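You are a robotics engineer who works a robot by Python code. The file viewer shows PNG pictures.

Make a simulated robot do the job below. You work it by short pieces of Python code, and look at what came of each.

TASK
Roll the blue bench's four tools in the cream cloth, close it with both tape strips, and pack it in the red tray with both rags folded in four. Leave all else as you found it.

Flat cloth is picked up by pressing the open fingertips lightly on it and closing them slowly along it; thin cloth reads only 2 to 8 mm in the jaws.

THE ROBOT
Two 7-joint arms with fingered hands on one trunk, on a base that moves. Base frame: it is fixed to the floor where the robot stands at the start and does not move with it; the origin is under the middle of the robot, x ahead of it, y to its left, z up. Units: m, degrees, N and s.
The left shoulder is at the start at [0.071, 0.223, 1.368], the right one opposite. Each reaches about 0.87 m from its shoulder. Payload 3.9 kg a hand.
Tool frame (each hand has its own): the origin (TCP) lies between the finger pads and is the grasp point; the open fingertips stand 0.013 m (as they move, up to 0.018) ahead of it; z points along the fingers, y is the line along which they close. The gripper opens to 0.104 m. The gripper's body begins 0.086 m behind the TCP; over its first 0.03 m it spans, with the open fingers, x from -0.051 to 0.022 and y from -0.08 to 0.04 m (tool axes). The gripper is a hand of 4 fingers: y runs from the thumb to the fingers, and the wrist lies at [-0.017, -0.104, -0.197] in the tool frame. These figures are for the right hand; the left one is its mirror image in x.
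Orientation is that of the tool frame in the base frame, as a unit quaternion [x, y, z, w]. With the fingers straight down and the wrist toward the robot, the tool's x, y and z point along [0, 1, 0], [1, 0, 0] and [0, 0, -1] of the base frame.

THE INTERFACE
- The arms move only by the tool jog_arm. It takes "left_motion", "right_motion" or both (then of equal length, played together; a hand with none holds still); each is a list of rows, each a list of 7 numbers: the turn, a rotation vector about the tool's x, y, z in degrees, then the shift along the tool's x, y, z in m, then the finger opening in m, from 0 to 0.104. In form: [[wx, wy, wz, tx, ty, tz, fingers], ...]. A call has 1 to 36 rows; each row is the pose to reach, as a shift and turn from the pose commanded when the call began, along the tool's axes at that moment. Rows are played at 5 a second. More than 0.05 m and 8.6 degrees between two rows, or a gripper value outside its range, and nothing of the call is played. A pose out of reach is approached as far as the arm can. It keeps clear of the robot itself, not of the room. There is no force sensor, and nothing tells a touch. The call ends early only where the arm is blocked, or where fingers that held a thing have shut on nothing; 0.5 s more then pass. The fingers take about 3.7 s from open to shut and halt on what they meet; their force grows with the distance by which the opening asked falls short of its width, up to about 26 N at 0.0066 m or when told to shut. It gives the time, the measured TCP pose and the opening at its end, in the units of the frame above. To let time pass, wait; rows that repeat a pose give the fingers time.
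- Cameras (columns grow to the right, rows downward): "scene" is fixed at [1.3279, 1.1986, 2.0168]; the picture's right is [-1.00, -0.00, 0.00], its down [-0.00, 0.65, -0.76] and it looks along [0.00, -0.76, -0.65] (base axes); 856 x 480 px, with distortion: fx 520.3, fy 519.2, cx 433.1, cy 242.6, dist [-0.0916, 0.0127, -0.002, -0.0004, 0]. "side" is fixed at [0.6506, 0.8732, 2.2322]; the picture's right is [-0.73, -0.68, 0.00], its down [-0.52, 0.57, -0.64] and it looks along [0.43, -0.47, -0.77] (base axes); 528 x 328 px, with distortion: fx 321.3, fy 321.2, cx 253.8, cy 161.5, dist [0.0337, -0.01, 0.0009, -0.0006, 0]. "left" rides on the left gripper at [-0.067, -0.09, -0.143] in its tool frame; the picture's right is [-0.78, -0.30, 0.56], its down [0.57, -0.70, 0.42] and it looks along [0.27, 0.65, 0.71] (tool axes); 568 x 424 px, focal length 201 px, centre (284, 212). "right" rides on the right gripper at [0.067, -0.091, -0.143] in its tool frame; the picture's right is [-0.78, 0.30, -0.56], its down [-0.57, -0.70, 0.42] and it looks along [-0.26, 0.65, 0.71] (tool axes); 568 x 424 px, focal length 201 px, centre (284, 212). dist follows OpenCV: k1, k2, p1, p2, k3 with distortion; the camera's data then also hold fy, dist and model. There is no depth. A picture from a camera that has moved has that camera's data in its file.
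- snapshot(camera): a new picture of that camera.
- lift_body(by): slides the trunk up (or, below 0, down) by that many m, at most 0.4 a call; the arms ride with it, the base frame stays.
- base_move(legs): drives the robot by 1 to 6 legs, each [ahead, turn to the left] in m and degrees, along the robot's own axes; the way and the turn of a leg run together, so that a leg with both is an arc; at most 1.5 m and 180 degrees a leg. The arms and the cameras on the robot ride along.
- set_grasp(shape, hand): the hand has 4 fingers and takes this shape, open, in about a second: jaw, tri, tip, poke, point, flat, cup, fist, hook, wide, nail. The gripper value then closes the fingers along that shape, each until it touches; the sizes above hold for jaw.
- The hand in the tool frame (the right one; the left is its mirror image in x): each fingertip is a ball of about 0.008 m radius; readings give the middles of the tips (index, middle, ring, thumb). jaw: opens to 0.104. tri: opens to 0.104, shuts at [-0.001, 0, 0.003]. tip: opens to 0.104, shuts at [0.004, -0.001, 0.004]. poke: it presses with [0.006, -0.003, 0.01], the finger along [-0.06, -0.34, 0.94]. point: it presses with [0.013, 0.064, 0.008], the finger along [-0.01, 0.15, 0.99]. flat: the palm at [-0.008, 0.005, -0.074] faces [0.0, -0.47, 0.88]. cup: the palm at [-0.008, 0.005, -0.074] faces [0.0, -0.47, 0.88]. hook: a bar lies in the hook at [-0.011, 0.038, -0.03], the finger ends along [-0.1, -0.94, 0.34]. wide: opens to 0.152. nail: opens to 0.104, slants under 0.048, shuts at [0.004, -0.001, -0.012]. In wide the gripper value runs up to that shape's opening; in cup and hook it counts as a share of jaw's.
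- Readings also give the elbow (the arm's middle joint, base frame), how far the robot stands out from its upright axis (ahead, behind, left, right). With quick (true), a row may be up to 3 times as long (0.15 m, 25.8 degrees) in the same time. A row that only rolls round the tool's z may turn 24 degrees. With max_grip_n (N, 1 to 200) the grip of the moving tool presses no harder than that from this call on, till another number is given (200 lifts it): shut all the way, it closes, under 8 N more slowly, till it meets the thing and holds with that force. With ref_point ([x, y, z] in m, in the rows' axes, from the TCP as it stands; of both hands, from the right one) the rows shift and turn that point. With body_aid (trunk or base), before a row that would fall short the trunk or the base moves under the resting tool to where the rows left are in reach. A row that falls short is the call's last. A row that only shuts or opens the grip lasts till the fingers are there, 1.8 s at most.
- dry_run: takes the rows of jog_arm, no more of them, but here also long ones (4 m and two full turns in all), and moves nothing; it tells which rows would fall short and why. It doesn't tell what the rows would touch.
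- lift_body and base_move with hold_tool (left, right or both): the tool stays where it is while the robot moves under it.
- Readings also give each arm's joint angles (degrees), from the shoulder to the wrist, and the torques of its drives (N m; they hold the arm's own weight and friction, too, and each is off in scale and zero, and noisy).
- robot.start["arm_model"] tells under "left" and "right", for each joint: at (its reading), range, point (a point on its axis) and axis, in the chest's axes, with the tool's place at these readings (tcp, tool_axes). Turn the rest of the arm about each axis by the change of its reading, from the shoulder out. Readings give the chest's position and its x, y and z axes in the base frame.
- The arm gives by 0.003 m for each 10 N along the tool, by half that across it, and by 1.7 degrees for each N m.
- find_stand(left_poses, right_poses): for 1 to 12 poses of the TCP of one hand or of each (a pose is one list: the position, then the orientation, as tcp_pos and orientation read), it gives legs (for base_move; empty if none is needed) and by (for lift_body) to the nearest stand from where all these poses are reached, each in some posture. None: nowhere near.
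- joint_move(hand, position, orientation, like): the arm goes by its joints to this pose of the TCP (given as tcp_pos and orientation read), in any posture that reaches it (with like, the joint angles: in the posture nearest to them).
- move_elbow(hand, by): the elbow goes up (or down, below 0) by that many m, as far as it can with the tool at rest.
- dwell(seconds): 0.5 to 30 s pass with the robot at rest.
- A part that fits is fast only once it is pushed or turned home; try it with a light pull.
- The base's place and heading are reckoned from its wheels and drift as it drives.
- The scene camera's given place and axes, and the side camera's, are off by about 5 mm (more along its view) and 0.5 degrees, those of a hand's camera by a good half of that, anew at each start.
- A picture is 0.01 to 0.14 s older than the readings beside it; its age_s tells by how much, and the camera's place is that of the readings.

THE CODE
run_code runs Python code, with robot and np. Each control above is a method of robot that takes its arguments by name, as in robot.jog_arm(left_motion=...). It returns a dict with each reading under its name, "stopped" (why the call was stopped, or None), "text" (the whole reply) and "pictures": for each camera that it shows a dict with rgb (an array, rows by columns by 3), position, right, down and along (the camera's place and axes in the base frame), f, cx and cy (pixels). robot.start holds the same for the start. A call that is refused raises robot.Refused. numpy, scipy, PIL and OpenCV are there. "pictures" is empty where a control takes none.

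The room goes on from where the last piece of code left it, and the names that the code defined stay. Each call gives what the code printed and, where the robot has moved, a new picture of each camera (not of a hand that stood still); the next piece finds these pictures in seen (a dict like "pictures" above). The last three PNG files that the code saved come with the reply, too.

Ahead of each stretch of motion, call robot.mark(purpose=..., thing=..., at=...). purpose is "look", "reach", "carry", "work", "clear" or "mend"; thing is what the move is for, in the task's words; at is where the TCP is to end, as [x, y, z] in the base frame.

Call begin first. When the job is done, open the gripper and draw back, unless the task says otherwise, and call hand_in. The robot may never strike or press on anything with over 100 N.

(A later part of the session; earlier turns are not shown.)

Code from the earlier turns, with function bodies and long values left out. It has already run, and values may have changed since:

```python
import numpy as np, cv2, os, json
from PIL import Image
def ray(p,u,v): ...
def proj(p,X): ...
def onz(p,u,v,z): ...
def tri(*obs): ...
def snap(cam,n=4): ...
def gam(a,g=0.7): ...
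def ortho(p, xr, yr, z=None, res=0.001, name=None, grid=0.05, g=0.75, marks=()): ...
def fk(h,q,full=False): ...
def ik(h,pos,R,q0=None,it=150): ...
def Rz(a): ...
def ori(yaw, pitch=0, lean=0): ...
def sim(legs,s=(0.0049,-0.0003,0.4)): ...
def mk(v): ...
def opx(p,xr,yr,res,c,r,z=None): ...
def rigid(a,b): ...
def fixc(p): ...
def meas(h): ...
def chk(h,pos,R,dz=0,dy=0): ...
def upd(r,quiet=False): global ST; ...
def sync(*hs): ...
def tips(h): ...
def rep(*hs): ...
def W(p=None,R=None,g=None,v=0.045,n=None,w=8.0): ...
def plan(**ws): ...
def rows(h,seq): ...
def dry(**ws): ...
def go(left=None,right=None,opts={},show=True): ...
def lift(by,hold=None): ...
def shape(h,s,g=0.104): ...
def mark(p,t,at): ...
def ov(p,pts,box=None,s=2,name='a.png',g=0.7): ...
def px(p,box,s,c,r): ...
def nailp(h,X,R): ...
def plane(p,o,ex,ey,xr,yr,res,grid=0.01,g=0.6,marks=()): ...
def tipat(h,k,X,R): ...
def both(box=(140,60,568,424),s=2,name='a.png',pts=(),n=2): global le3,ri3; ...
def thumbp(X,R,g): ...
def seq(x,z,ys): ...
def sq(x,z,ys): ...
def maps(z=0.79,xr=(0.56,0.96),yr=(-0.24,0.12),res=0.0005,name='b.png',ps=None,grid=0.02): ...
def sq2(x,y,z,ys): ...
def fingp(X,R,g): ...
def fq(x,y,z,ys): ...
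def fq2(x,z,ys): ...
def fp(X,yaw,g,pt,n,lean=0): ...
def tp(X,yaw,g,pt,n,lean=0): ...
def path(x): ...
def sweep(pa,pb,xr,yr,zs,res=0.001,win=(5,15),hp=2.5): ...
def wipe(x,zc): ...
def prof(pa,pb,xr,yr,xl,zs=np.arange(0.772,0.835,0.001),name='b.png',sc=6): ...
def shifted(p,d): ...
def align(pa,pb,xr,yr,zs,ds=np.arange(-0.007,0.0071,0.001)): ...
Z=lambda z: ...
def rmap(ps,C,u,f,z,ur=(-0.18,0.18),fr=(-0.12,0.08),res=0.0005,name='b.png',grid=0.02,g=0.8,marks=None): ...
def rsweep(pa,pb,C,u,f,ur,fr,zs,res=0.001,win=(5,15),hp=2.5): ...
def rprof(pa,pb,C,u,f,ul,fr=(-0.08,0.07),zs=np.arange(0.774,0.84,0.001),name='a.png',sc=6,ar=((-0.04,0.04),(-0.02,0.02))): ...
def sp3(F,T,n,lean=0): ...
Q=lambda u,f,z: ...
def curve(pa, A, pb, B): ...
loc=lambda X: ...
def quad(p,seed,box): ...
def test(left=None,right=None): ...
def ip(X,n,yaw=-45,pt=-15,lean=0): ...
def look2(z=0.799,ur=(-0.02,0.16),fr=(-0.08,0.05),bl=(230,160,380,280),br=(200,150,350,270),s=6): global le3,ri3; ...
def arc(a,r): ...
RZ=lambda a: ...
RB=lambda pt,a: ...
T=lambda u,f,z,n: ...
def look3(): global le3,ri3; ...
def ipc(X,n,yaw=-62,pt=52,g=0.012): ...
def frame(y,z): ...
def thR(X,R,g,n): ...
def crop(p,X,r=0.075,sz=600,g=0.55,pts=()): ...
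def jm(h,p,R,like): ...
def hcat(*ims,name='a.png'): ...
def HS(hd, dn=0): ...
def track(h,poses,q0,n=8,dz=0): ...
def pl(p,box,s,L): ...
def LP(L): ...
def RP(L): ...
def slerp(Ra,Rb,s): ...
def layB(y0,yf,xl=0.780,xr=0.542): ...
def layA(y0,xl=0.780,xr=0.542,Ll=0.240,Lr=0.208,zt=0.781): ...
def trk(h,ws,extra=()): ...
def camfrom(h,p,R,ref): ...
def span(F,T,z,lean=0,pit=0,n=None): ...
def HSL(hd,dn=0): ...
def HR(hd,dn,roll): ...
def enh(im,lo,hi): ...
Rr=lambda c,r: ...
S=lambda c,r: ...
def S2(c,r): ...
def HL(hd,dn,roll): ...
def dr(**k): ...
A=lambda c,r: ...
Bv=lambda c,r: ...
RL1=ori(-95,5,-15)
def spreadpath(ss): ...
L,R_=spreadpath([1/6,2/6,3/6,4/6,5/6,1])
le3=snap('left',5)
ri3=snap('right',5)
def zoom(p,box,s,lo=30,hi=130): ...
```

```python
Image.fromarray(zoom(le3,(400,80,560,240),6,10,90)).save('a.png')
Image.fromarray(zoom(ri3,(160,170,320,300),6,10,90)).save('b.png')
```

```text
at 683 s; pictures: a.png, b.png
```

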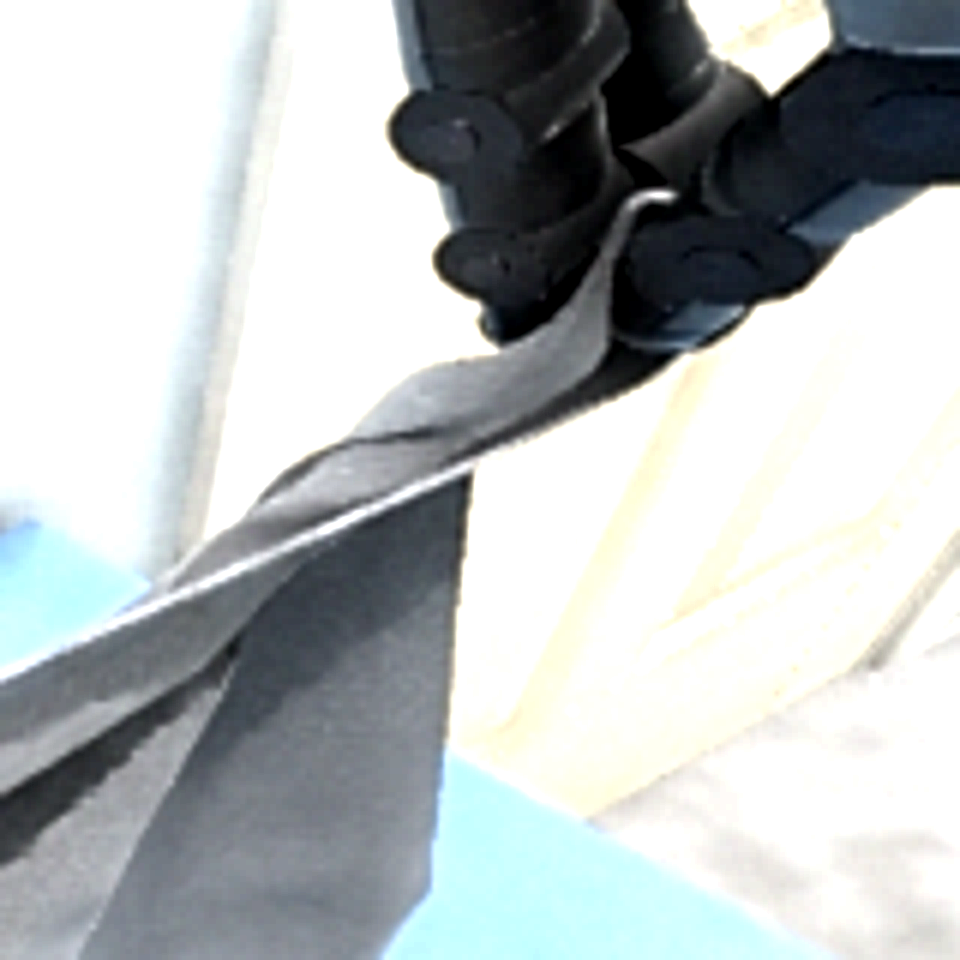

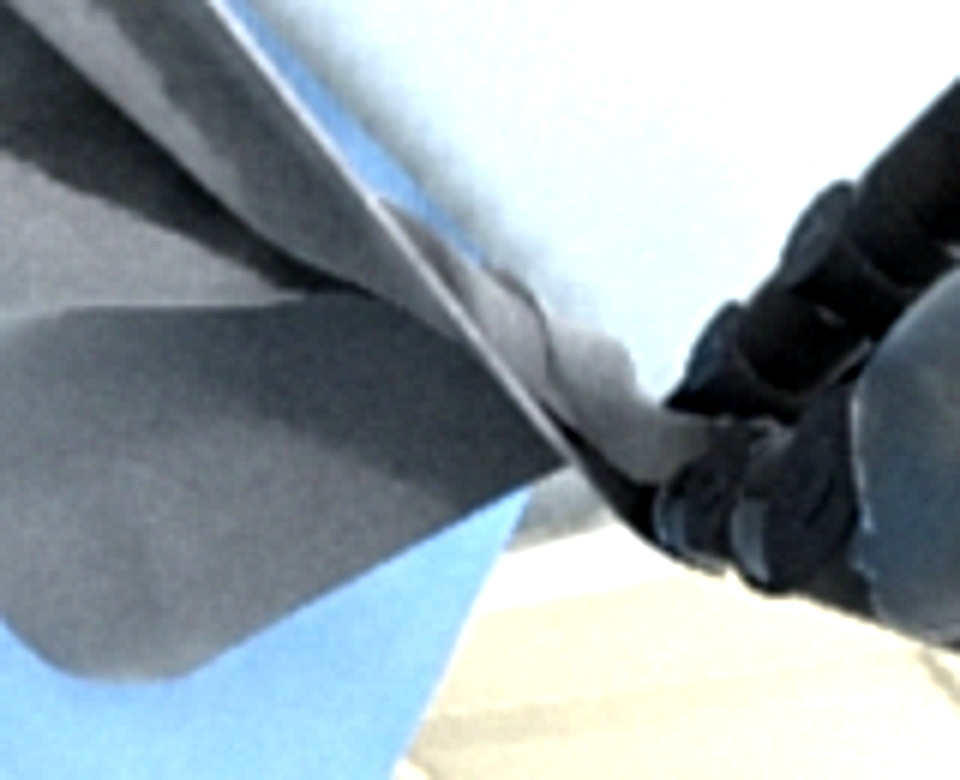

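```python
for yaw,pit,ln in [(-175,0,0),(-175,0,-15),(-190,0,-10),(-160,-10,0),(-200,-5,-15)]:
    Rr=ori(yaw,pit,ln)
    Rp=[W([0.55,0.02,1.06],Rr,0.0),W([0.55,0.01,1.02],Rr),W([0.55,-0.15,0.92],Rr)]
    Lp=[W([0.785,0.02,1.06],RL1,0.0),W([0.785,0.01,1.02],RL1),W([0.785,-0.15,0.92],RL1)]
    print(yaw,pit,ln,dr(left=Lp,right=Rp))
    trk('right',Rp,[W([0.55,-0.08,0.88],Rr),W([0.55,-0.01,0.815],Rr)])
```

```text
-175 0 0 right hand would fall short: row 12 (row 12: the arm would meet the robot's body; short by 0.004 m and 4.0 degrees; another posture of the arm reaches the last pose; with body_aid the robot looks for 
([101.0, 98.0, -136.0, 141.0, 16.0, -57.0, 88.0], np.float64(0.0), 57, [0.35, 0.25, 1.43])
([120.0, 75.0, -142.0, 141.0, 76.0, -81.0, 168.0], np.float64(0.022), 63, [0.43, 0.16, 1.49])
([89.0, 81.0, -118.0, 140.0, 62.0, -92.0, 169.0], np.float64(0.015), 85, [0.39, 0.16, 1.41])
([80.0, 54.0, -114.0, 96.0, 67.0, -78.0, 156.0], np.float64(0.0), 78, [0.47, 0.08, 1.34])
([76.0, 57.0, -118.0, 106.0, 60.0, -78.0, 166.0], np.float64(0.0), 78, [0.45, 0.09, 1.33])
([51.0, 58.0, -103.0, 107.0, 42.0, -85.0, 169.0], np.float64(0.0), 77, [0.42, 0.14, 1.24])
-175 0 -15 every row is in reach
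([101.0, 98.0, -136.0, 141.0, 16.0, -57.0, 88.0], np.float64(0.0), 57, [0.35, 0.25, 1.43])
([114.0, 73.0, -133.0, 135.0, 89.0, -88.0, 156.0], np.float64(0.009), 65, [0.43, 0.15, 1.48])
([108.0, 67.0, -133.0, 130.0, 86.0, -83.0, 157.0], np.float64(0.0), 83, [0.45, 0.12, 1.46])
([88.0, 42.0, -126.0, 81.0, 92.0, -77.0, 138.0], np.float64(0.0), 77, [0.53, 0.05, 1.36])
([87.0, 45.0, -130.0, 95.0, 86.0, -73.0, 150.0], np.float64(0.0), 73, [0.52, 0.06, 1.35])
([80.0, 43.0, -134.0, 99.0, 78.0, -68.0, 162.0], np.float64(0.0), 68, [0.51, 0.06, 1.32])
-190 0 -10 every row is in reach
([101.0, 98.0, -136.0, 141.0, 16.0, -57.0, 88.0], np.float64(0.0), 57, [0.35, 0.25, 1.43])
([114.0, 73.0, -132.0, 133.0, 95.0, -87.0, 168.0], np.float64(0.009), 66, [0.43, 0.15, 1.48])
([114.0, 64.0, -138.0, 128.0, 96.0, -78.0, 169.0], np.float64(0.0), 78, [0.47, 0.12, 1.48])
([90.0, 39.0, -129.0, 78.0, 101.0, -76.0, 149.0], np.float64(0.0), 75, [0.55, 0.05, 1.36])
([90.0, 42.0, -133.0, 93.0, 96.0, -69.0, 161.0], np.float64(0.0), 69, [0.53, 0.05, 1.36])
([88.0, 34.0, -144.0, 96.0, 97.0, -57.0, 169.0], np.float64(0.008), 57, [0.56, 0.04, 1.34])
-160 -10 0 right hand would fall short: row 10 (row 10: joint 4, 6 at its end (1 is at the shoulder); short by 0.005 m and 3.0 degrees; another posture of the arm reaches the last pose; with body_aid the robot l
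([101.0, 98.0, -136.0, 141.0, 16.0, -57.0, 88.0], np.float64(0.0), 57, [0.35, 0.25, 1.43])
([119.0, 86.0, -144.0, 141.0, 68.0, -73.0, 147.0], np.float64(0.03), 61, [0.39, 0.2, 1.48])
([111.0, 84.0, -144.0, 141.0, 58.0, -70.0, 153.0], np.float64(0.028), 70, [0.39, 0.19, 1.46])
([93.0, 56.0, -133.0, 101.0, 70.0, -54.0, 146.0], np.float64(0.0), 54, [0.47, 0.08, 1.4])
([90.0, 59.0, -137.0, 111.0, 57.0, -54.0, 160.0], np.float64(0.0), 54, [0.46, 0.09, 1.38])
([74.0, 60.0, -132.0, 112.0, 41.0, -58.0, 169.0], np.float64(0.0), 54, [0.43, 0.11, 1.32])
-200 -5 -15 every row is in reach
([101.0, 98.0, -136.0, 141.0, 16.0, -57.0, 88.0], np.float64(0.0), 57, [0.35, 0.25, 1.43])
([110.0, 77.0, -127.0, 128.0, 105.0, -88.0, 166.0], np.float64(0.005), 66, [0.42, 0.16, 1.47])
([105.0, 72.0, -127.0, 123.0, 102.0, -83.0, 167.0], np.float64(0.0), 83, [0.43, 0.13, 1.45])
([84.0, 41.0, -119.0, 69.0, 107.0, -82.0, 145.0], np.float64(0.0), 81, [0.53, 0.05, 1.34])
([84.0, 47.0, -123.0, 86.0, 103.0, -74.0, 156.0], np.float64(0.0), 74, [0.5, 0.06, 1.34])
([78.0, 46.0, -128.0, 93.0, 96.0, -65.0, 166.0], np.float64(0.0), 65, [0.5, 0.07, 1.32])
at 683 s; pictures: scene, side
```

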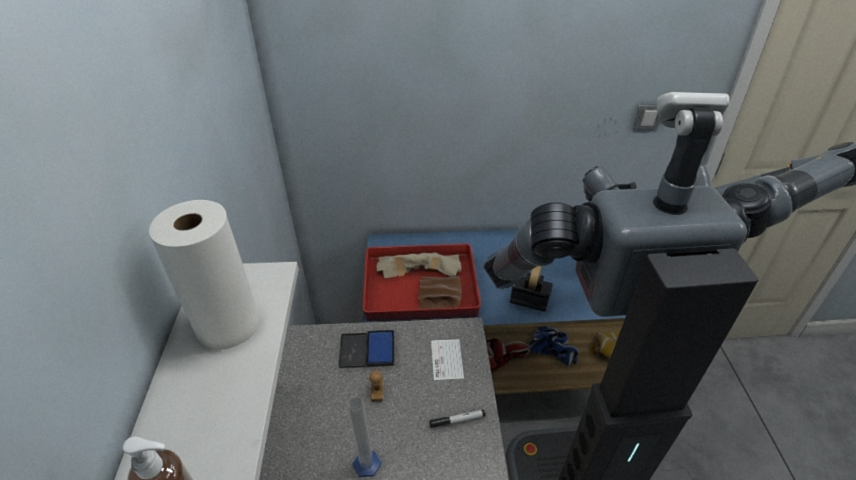

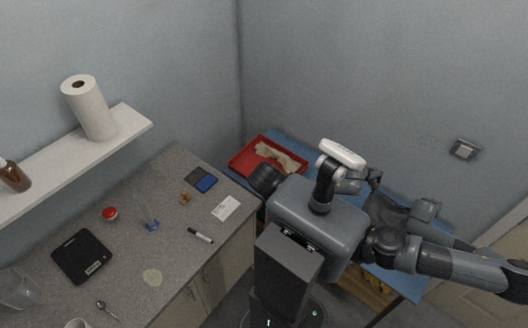

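```python
RL2=ori(-95,5,-5);RR2=ori(-185,0,-17)
Lp=[W([0.787,0.01,1.065],RL2,0.0),W(n=3)];Rp=[W([0.556,0.01,1.065],RR2,0.0),W(n=3)]
ok=test(left=Lp,right=Rp)
if ok:
    mark('work','grey rag: first fold',[0.787,0.01,1.065])
    r=go(left=Lp,right=Rp)
    both((100,60,568,424),1.5,'b.png')
```

```text
ok
left joints allow a turn about the tool's z of: [200.0, -30.0]|right joints allow a turn about the tool's z of: [20.0, -40.0]
left p [0.7855 0.0099 1.0652] err mm [-1.5 -0.1  0.2] deg [-0.4  0.4  0.2] gap 0.0 
   q [25.6, 17.9, -64.2, 126.9, -6.7, -98.1, 68.0] tq [8.38, -3.27, 4.81, 6.09, -1.17, 0.34, -0.04] elb [1.1199, 0.2269, 1.0848] 
   tips [[0.7784, 0.0083, 1.0616], [0.7967, 0.0059, 1.0602], [0.8217, 0.0186, 1.1251], [0.7875, 0.0154, 1.0596]]
right p [0.5557 0.0107 1.0649] err mm [-0.3  0.7 -0.1] deg [-0.3 -0.   0.2] gap 0.0 
   q [92.0, 77.3, -106.1, 129.4, 92.2, -102.1, 159.2] tq [12.8, 3.65, 6.45, -0.93, -0.82, -0.79, 0.02] elb [0.4038, 0.1471, 1.422] 
   tips [[0.5466, 0.0071, 1.0571], [0.5592, 0.0219, 1.0653], [0.5607, 0.0204, 1.1344], [0.5581, 0.0112, 1.0621]]
chest [0.834, 0.428, 1.3341] t 685.9
at 687 s; pictures: scene, right, left, side, b.png
```

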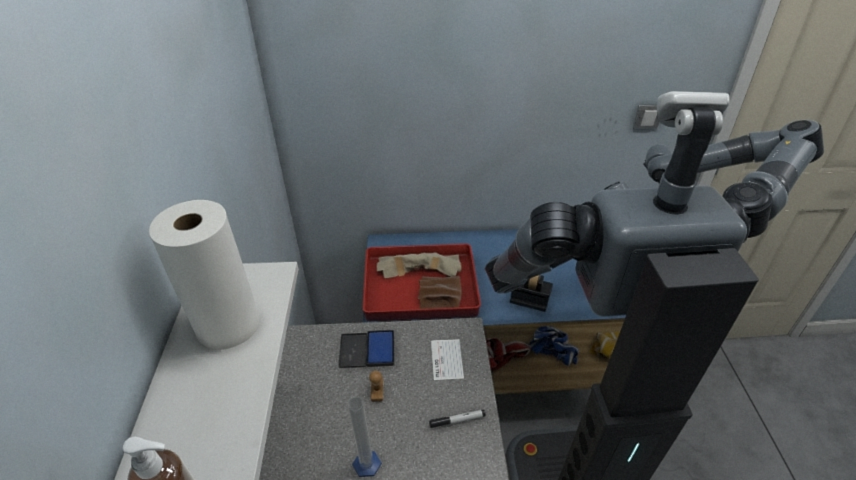

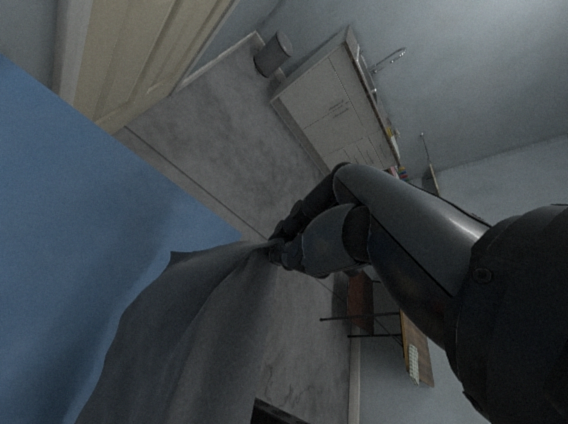

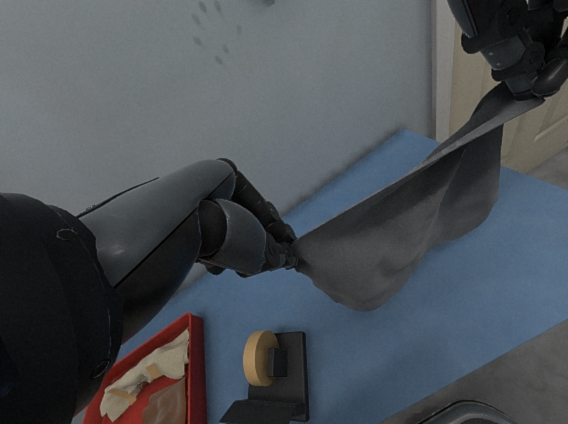

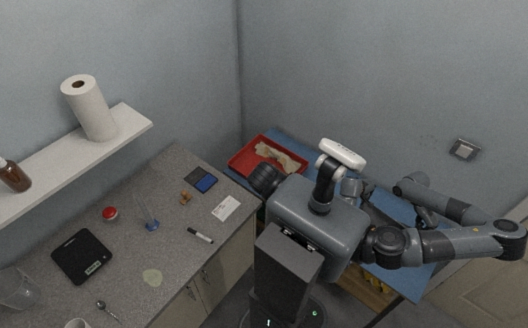

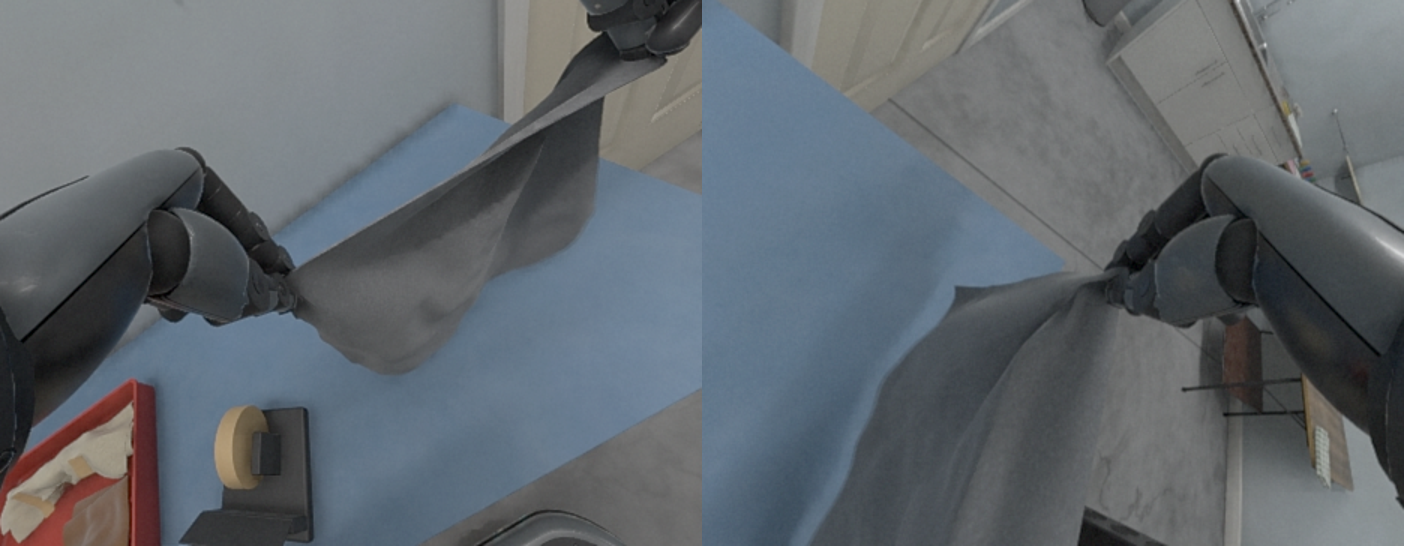

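```python
yz=[(0.02,1.045),(-0.03,1.005),(-0.09,0.965),(-0.165,0.925)]
Lp=[W([0.787,y,z],RL2,0.0,v=0.025) for y,z in yz];Rp=[W([0.556,y,z],RR2,0.0,v=0.025) for y,z in yz]
if test(left=Lp,right=Rp):
    mark('work','grey rag: first fold',[0.787,-0.165,0.925])
    r=go(left=Lp,right=Rp)
    both((100,60,568,424),1.5,'a.png',n=3)
    maps(0.782,(0.48,0.88),(-0.24,0.12))
```

```text
ok
left joints allow a turn about the tool's z of: [120.0, -40.0]|right joints allow a turn about the tool's z of: [30.0, -110.0]
left p [ 0.7853 -0.1663  0.9256] err mm [-1.7 -1.3  0.6] deg [-0.4  0.4  0.2] gap 0.0 
   q [35.8, 13.9, -60.2, 82.7, 1.6, -62.3, 67.9] tq [12.47, -1.79, 5.72, 6.66, -1.31, 0.4, 0.01] elb [1.094, 0.1787, 1.1111] 
   tips [[0.7782, -0.1679, 0.922], [0.7965, -0.1703, 0.9206], [0.8215, -0.1576, 0.9855], [0.7873, -0.1608, 0.92]]
right p [ 0.5561 -0.1647  0.9268] err mm [0.1 0.3 1.8] deg [-0.4 -0.  -0.1] gap 0.0 
   q [77.3, 40.7, -107.4, 68.6, 87.8, -91.0, 136.9] tq [19.92, 5.67, 5.37, -2.98, -0.91, -0.71, 0.06] elb [0.5281, 0.0549, 1.309] 
   tips [[0.547, -0.1683, 0.919], [0.5597, -0.1535, 0.9272], [0.5611, -0.1549, 0.9963], [0.5585, -0.1642, 0.924]]
chest [0.8338, 0.4283, 1.3337] t 690.7
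at 691 s; pictures: scene, right, left, side, a.png, b.png
```

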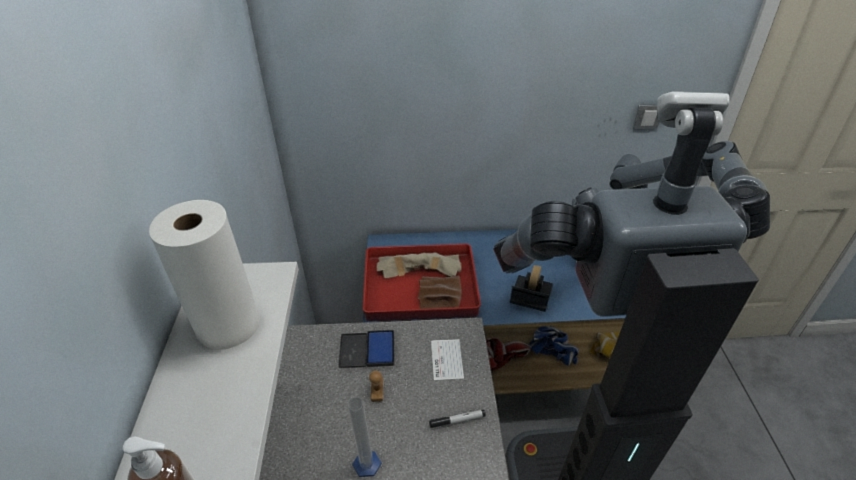

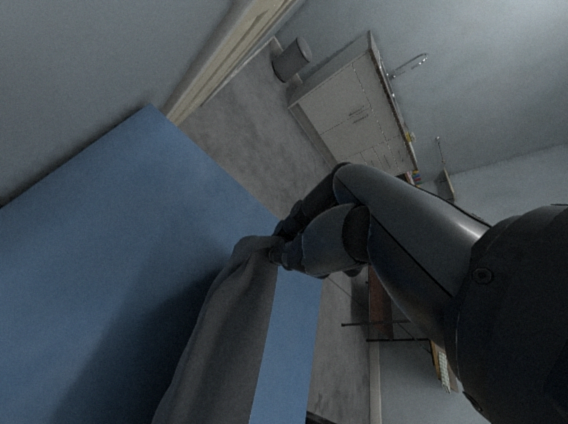

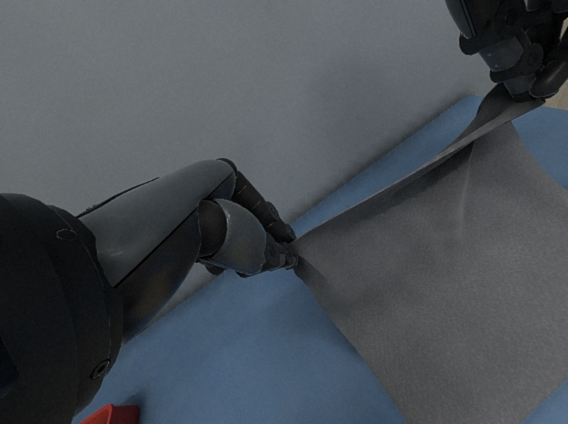

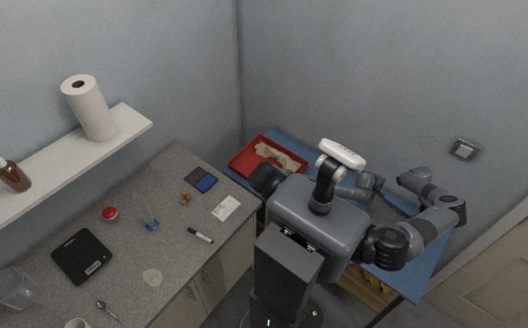

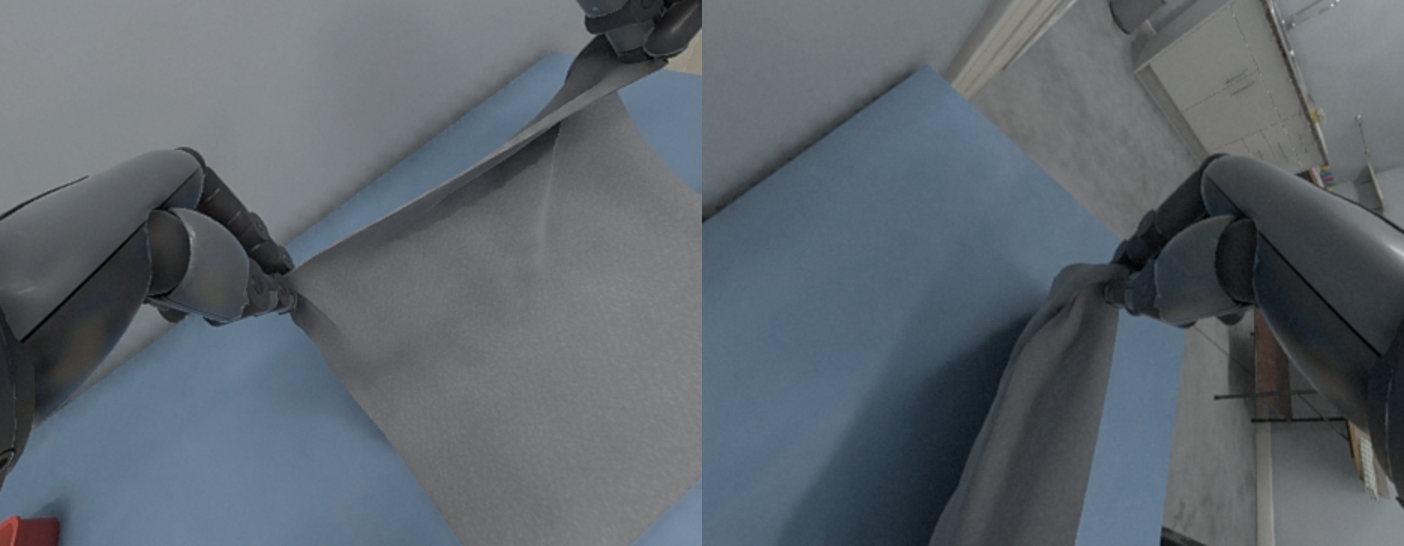

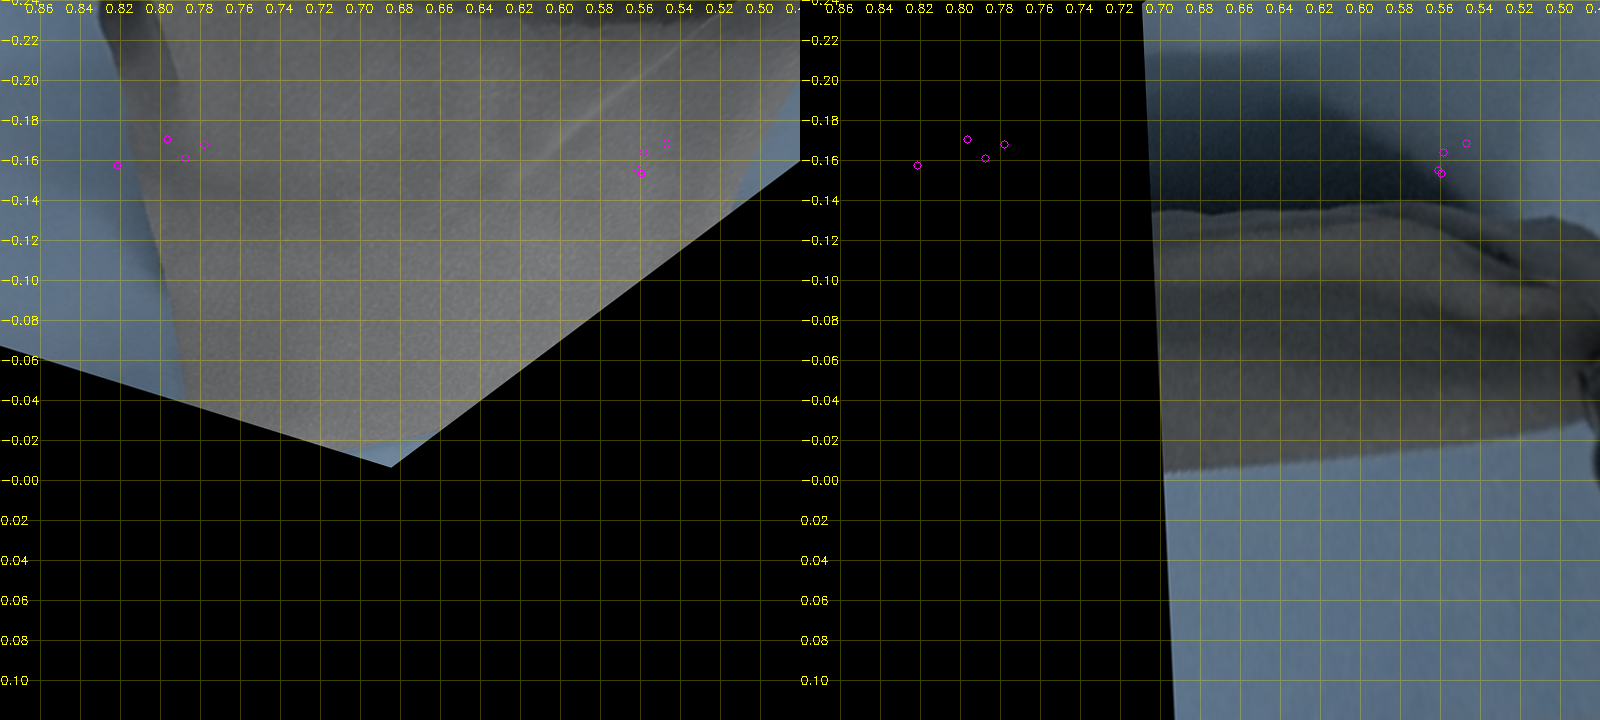

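```python
sd=snap('side',8)
Image.fromarray(zoom(sd,(350,160,450,260),8,20,150)).save('a.png')
Image.fromarray(ortho(sd,(0.46,0.88),(-0.24,0.14),z=0.782,res=0.0005,grid=0.02,marks=[])).save('b.png')
for uv in [(405,423),(380,388),(360,358),(527,423),(567,385),(567,192),(540,165)]:
    print(uv,np.round(onz(le3,uv,0.782),3) if True else 0)
```

```text
Traceback (most recent call last):
  File "code303", line 5, in <module>
    print(uv,np.round(onz(le3,uv,0.782),3) if True else 0)
                      ~~~^^^^^^^^^^^^^^
TypeError: onz() missing 1 required positional argument: 'z'
at 691 s; pictures: a.png, b.png
```

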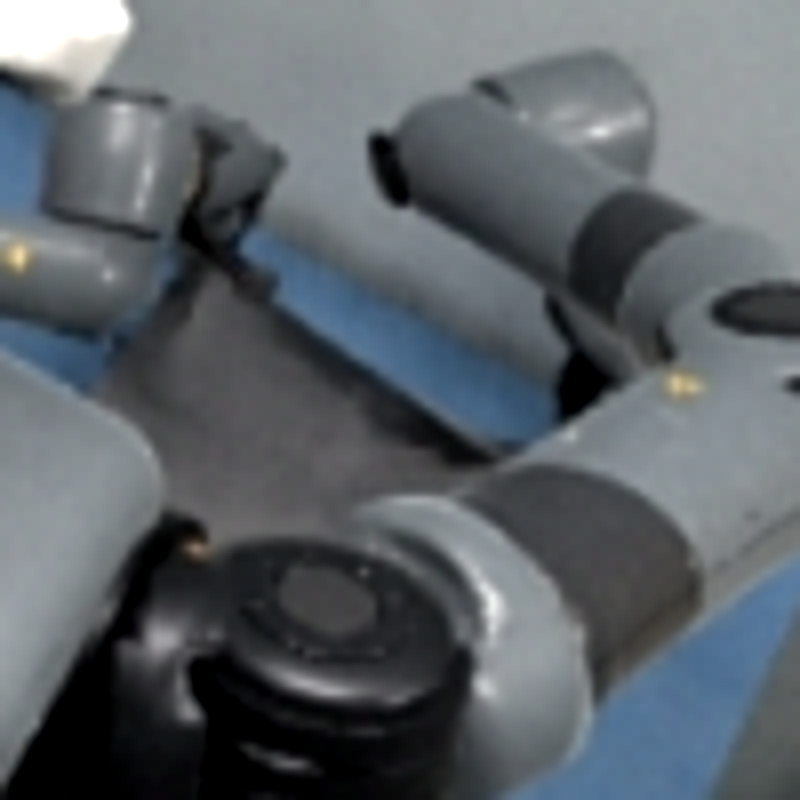

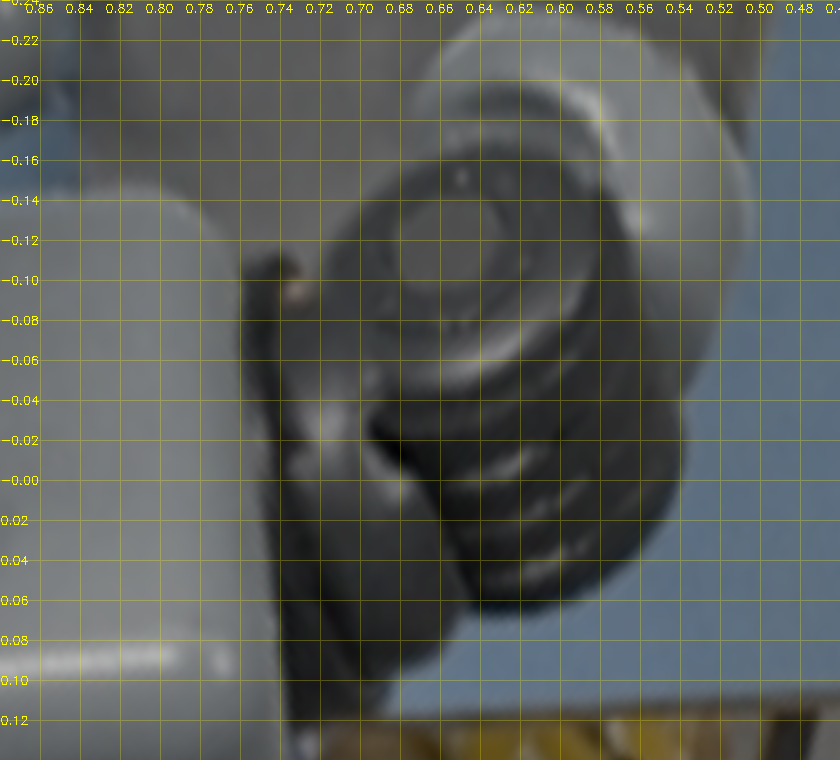

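```python
Lp=[W([0.786,-0.160,0.905],RL2,0.0,v=0.025),W([0.782,-0.115,0.893],ori(-92,5,-5),v=0.025),W([0.776,-0.075,0.868],ori(-89,8,-5),v=0.025)]
Rp=[W([0.556,-0.180,0.903],RR2,0.0,v=0.025),W([0.552,-0.142,0.891],RR2,v=0.025),W([0.547,-0.104,0.866],RR2,v=0.025)]
if test(left=Lp,right=Rp):
    mark('work','grey rag: first fold',[0.776,-0.075,0.868])
    r=go(left=Lp,right=Rp)
    both((100,60,568,424),1.5,'a.png',n=3)
    maps(0.782,(0.46,0.86),(-0.24,0.12))
```

```text
ok
left joints allow a turn about the tool's z of: [180.0, -40.0]|right joints allow a turn about the tool's z of: [50.0, -200.0]
left p [ 0.7741 -0.0764  0.8685] err mm [-1.9 -1.4  0.5] deg [-0.2  0.2 -0.2] gap 0.0 
   q [23.4, 13.3, -68.3, 86.8, -17.8, -65.6, 83.1] tq [9.8, -3.64, 4.56, 6.95, -1.24, 0.21, -0.01] elb [1.0981, 0.2391, 1.0731] 
   tips [[0.7672, -0.0789, 0.865], [0.7849, -0.0793, 0.8637], [0.809, -0.0611, 0.9279], [0.7756, -0.071, 0.8626]]
right p [ 0.5465 -0.1039  0.8671] err mm [-0.5  0.1  1.1] deg [-0.3  0.  -0.1] gap 0.0 
   q [72.8, 44.9, -110.7, 79.9, 83.9, -85.2, 146.0] tq [17.95, 5.52, 5.24, -1.83, -0.74, -0.72, 0.05] elb [0.501, 0.068, 1.2931] 
   tips [[0.5373, -0.1075, 0.8593], [0.5501, -0.0927, 0.8675], [0.5516, -0.0942, 0.9366], [0.5489, -0.1034, 0.8643]]
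chest [0.8339, 0.4286, 1.3327] t 692.9
at 693 s; pictures: scene, right, left, side, a.png, b.png
```

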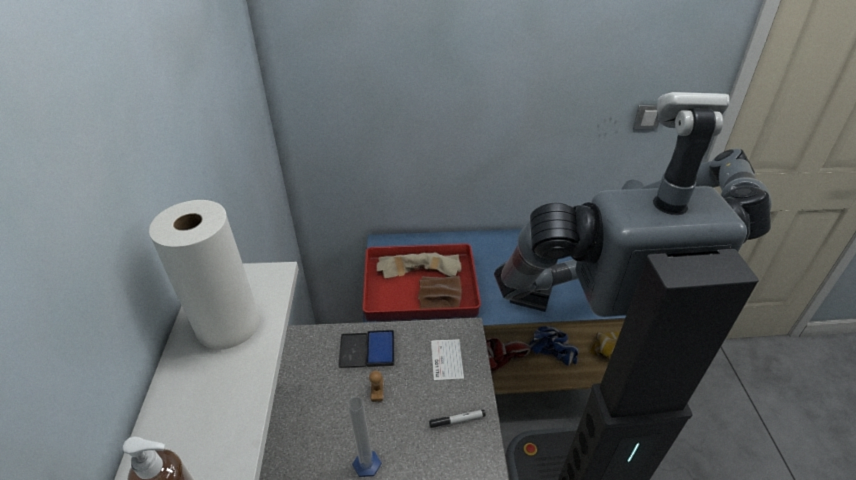

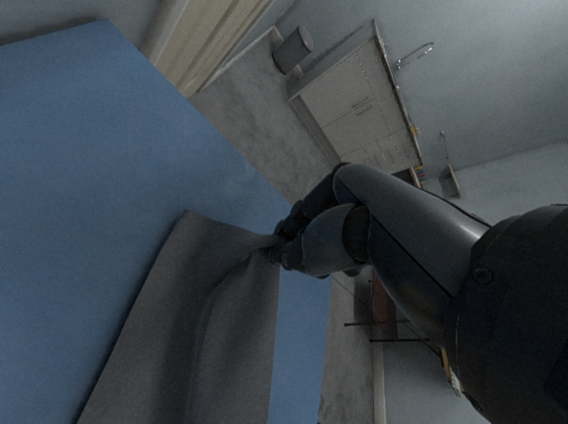

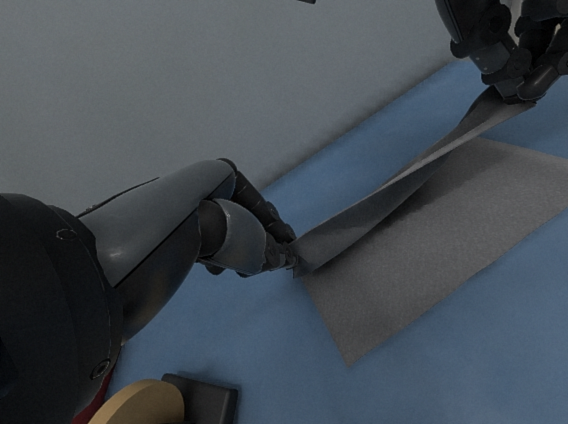

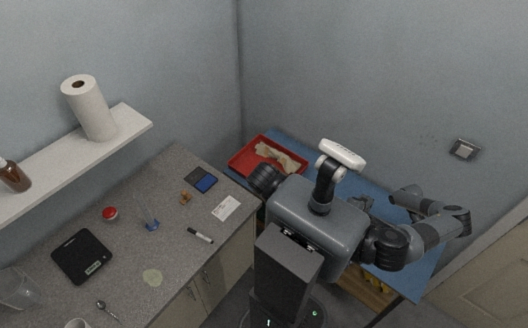

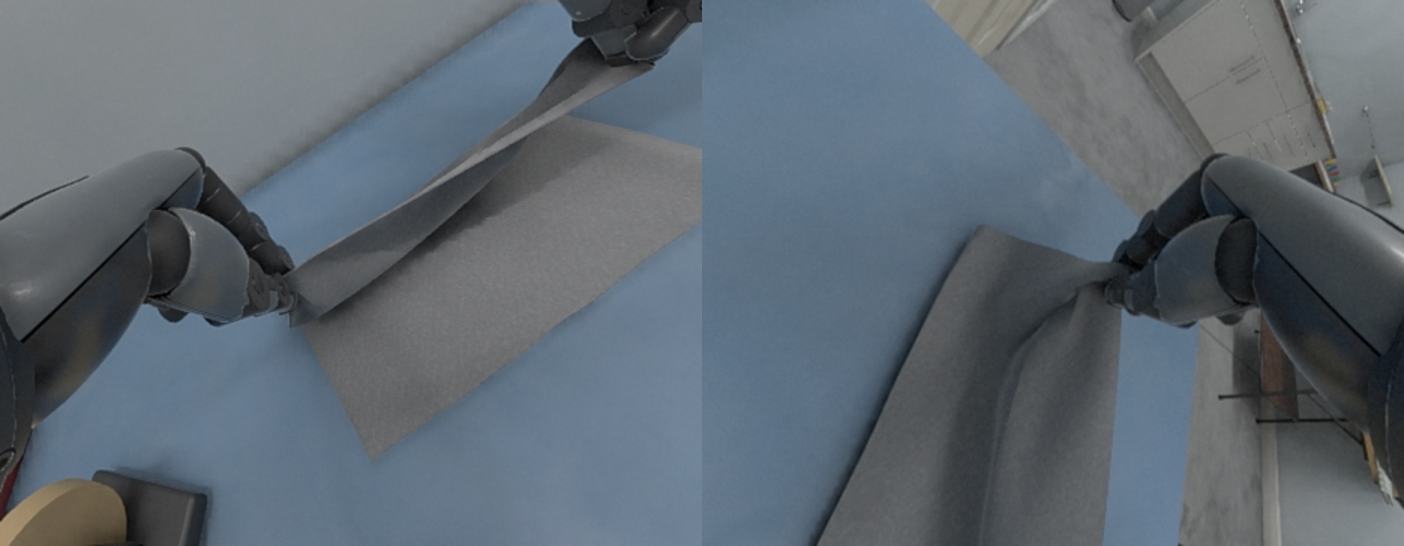

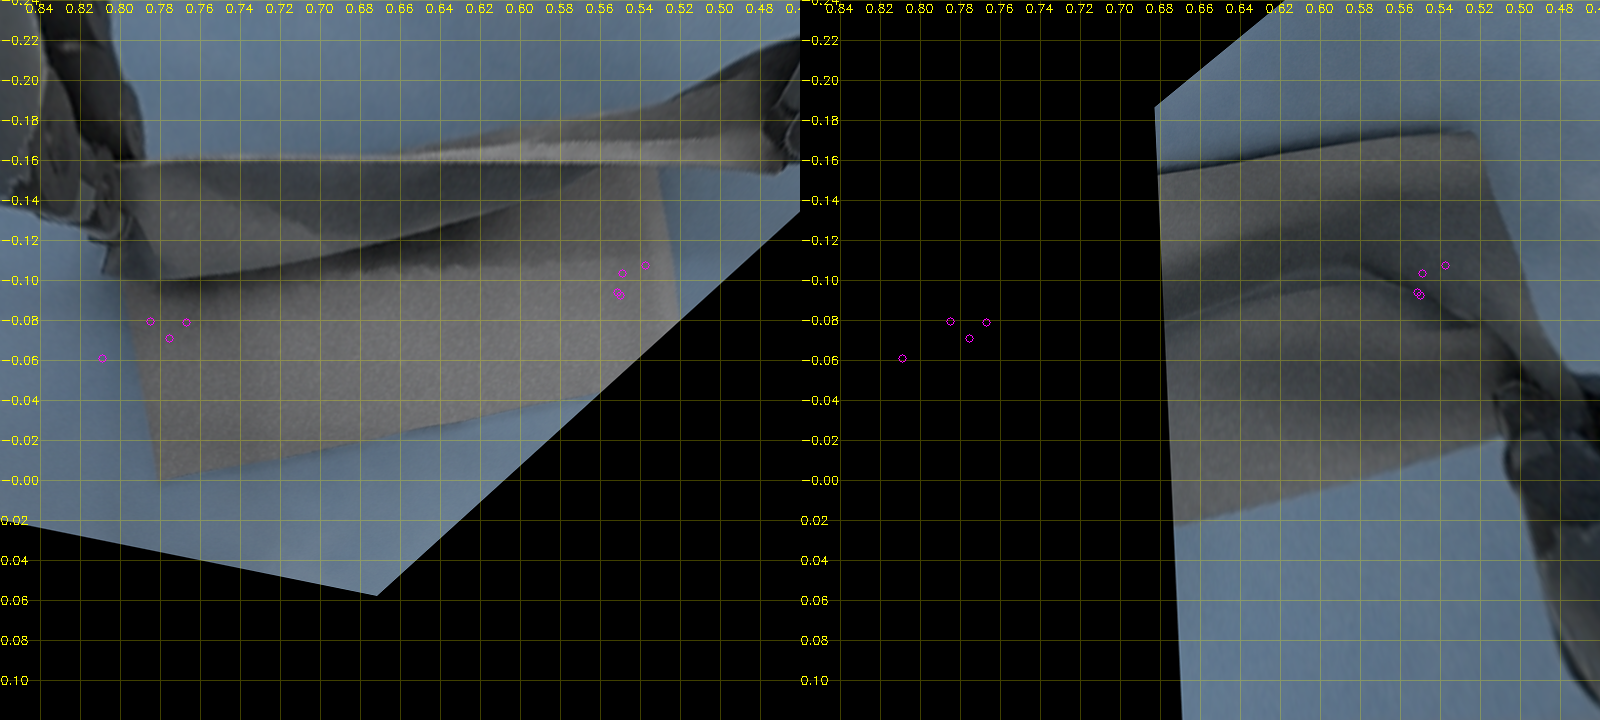

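```python
RL3=ori(-84,24,-5);RR3=ori(-185,-12,-12)
Lp=[W([0.769,-0.042,0.838],slerp(ori(-89,8,-5),RL3,0.5),0.0,v=0.02),W([0.766,-0.026,0.804],RL3,v=0.02)]
Rp=[W([0.542,-0.082,0.838],slerp(RR2,RR3,0.5),0.0,v=0.02),W([0.538,-0.073,0.804],RR3,v=0.02)]
if test(left=Lp,right=Rp):
    mark('work','grey rag: first fold',[0.766,-0.026,0.804])
    r=go(left=Lp,right=Rp)
    both((100,60,568,424),1.5,'a.png',n=3)
    maps(0.785,(0.46,0.86),(-0.24,0.12))
```

```text
ok
left joints allow a turn about the tool's z of: [210.0, -30.0]|right joints allow a turn about the tool's z of: [60.0, -180.0]
left p [ 0.7641 -0.0275  0.804 ] err mm [-1.9 -1.5  0. ] deg [-0.3  0.1 -0. ] gap 0.0 
   q [16.4, 7.9, -78.8, 69.1, -49.3, -66.3, 112.5] tq [7.27, -5.41, 3.06, 6.55, -1.14, -0.3, 0.02] elb [1.071, 0.2791, 1.0559] 
   tips [[0.7576, -0.0316, 0.8013], [0.7754, -0.0304, 0.8002], [0.7951, 0.0073, 0.8569], [0.7652, -0.0226, 0.7968]]
right p [ 0.5374 -0.0739  0.8045] err mm [-0.6 -0.9  0.5] deg [-0.2 -0.1  0.1] gap 0.0 
   q [64.9, 51.7, -109.7, 85.5, 77.9, -68.9, 149.9] tq [16.61, 7.11, 5.35, -0.64, -0.74, -0.5, 0.07] elb [0.461, 0.0949, 1.274] 
   tips [[0.5297, -0.0779, 0.7955], [0.5415, -0.0629, 0.8045], [0.5296, -0.0571, 0.8724], [0.5403, -0.0738, 0.8022]]
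chest [0.8335, 0.4281, 1.3328] t 694.4
at 695 s; pictures: scene, right, left, side, a.png, b.png
```

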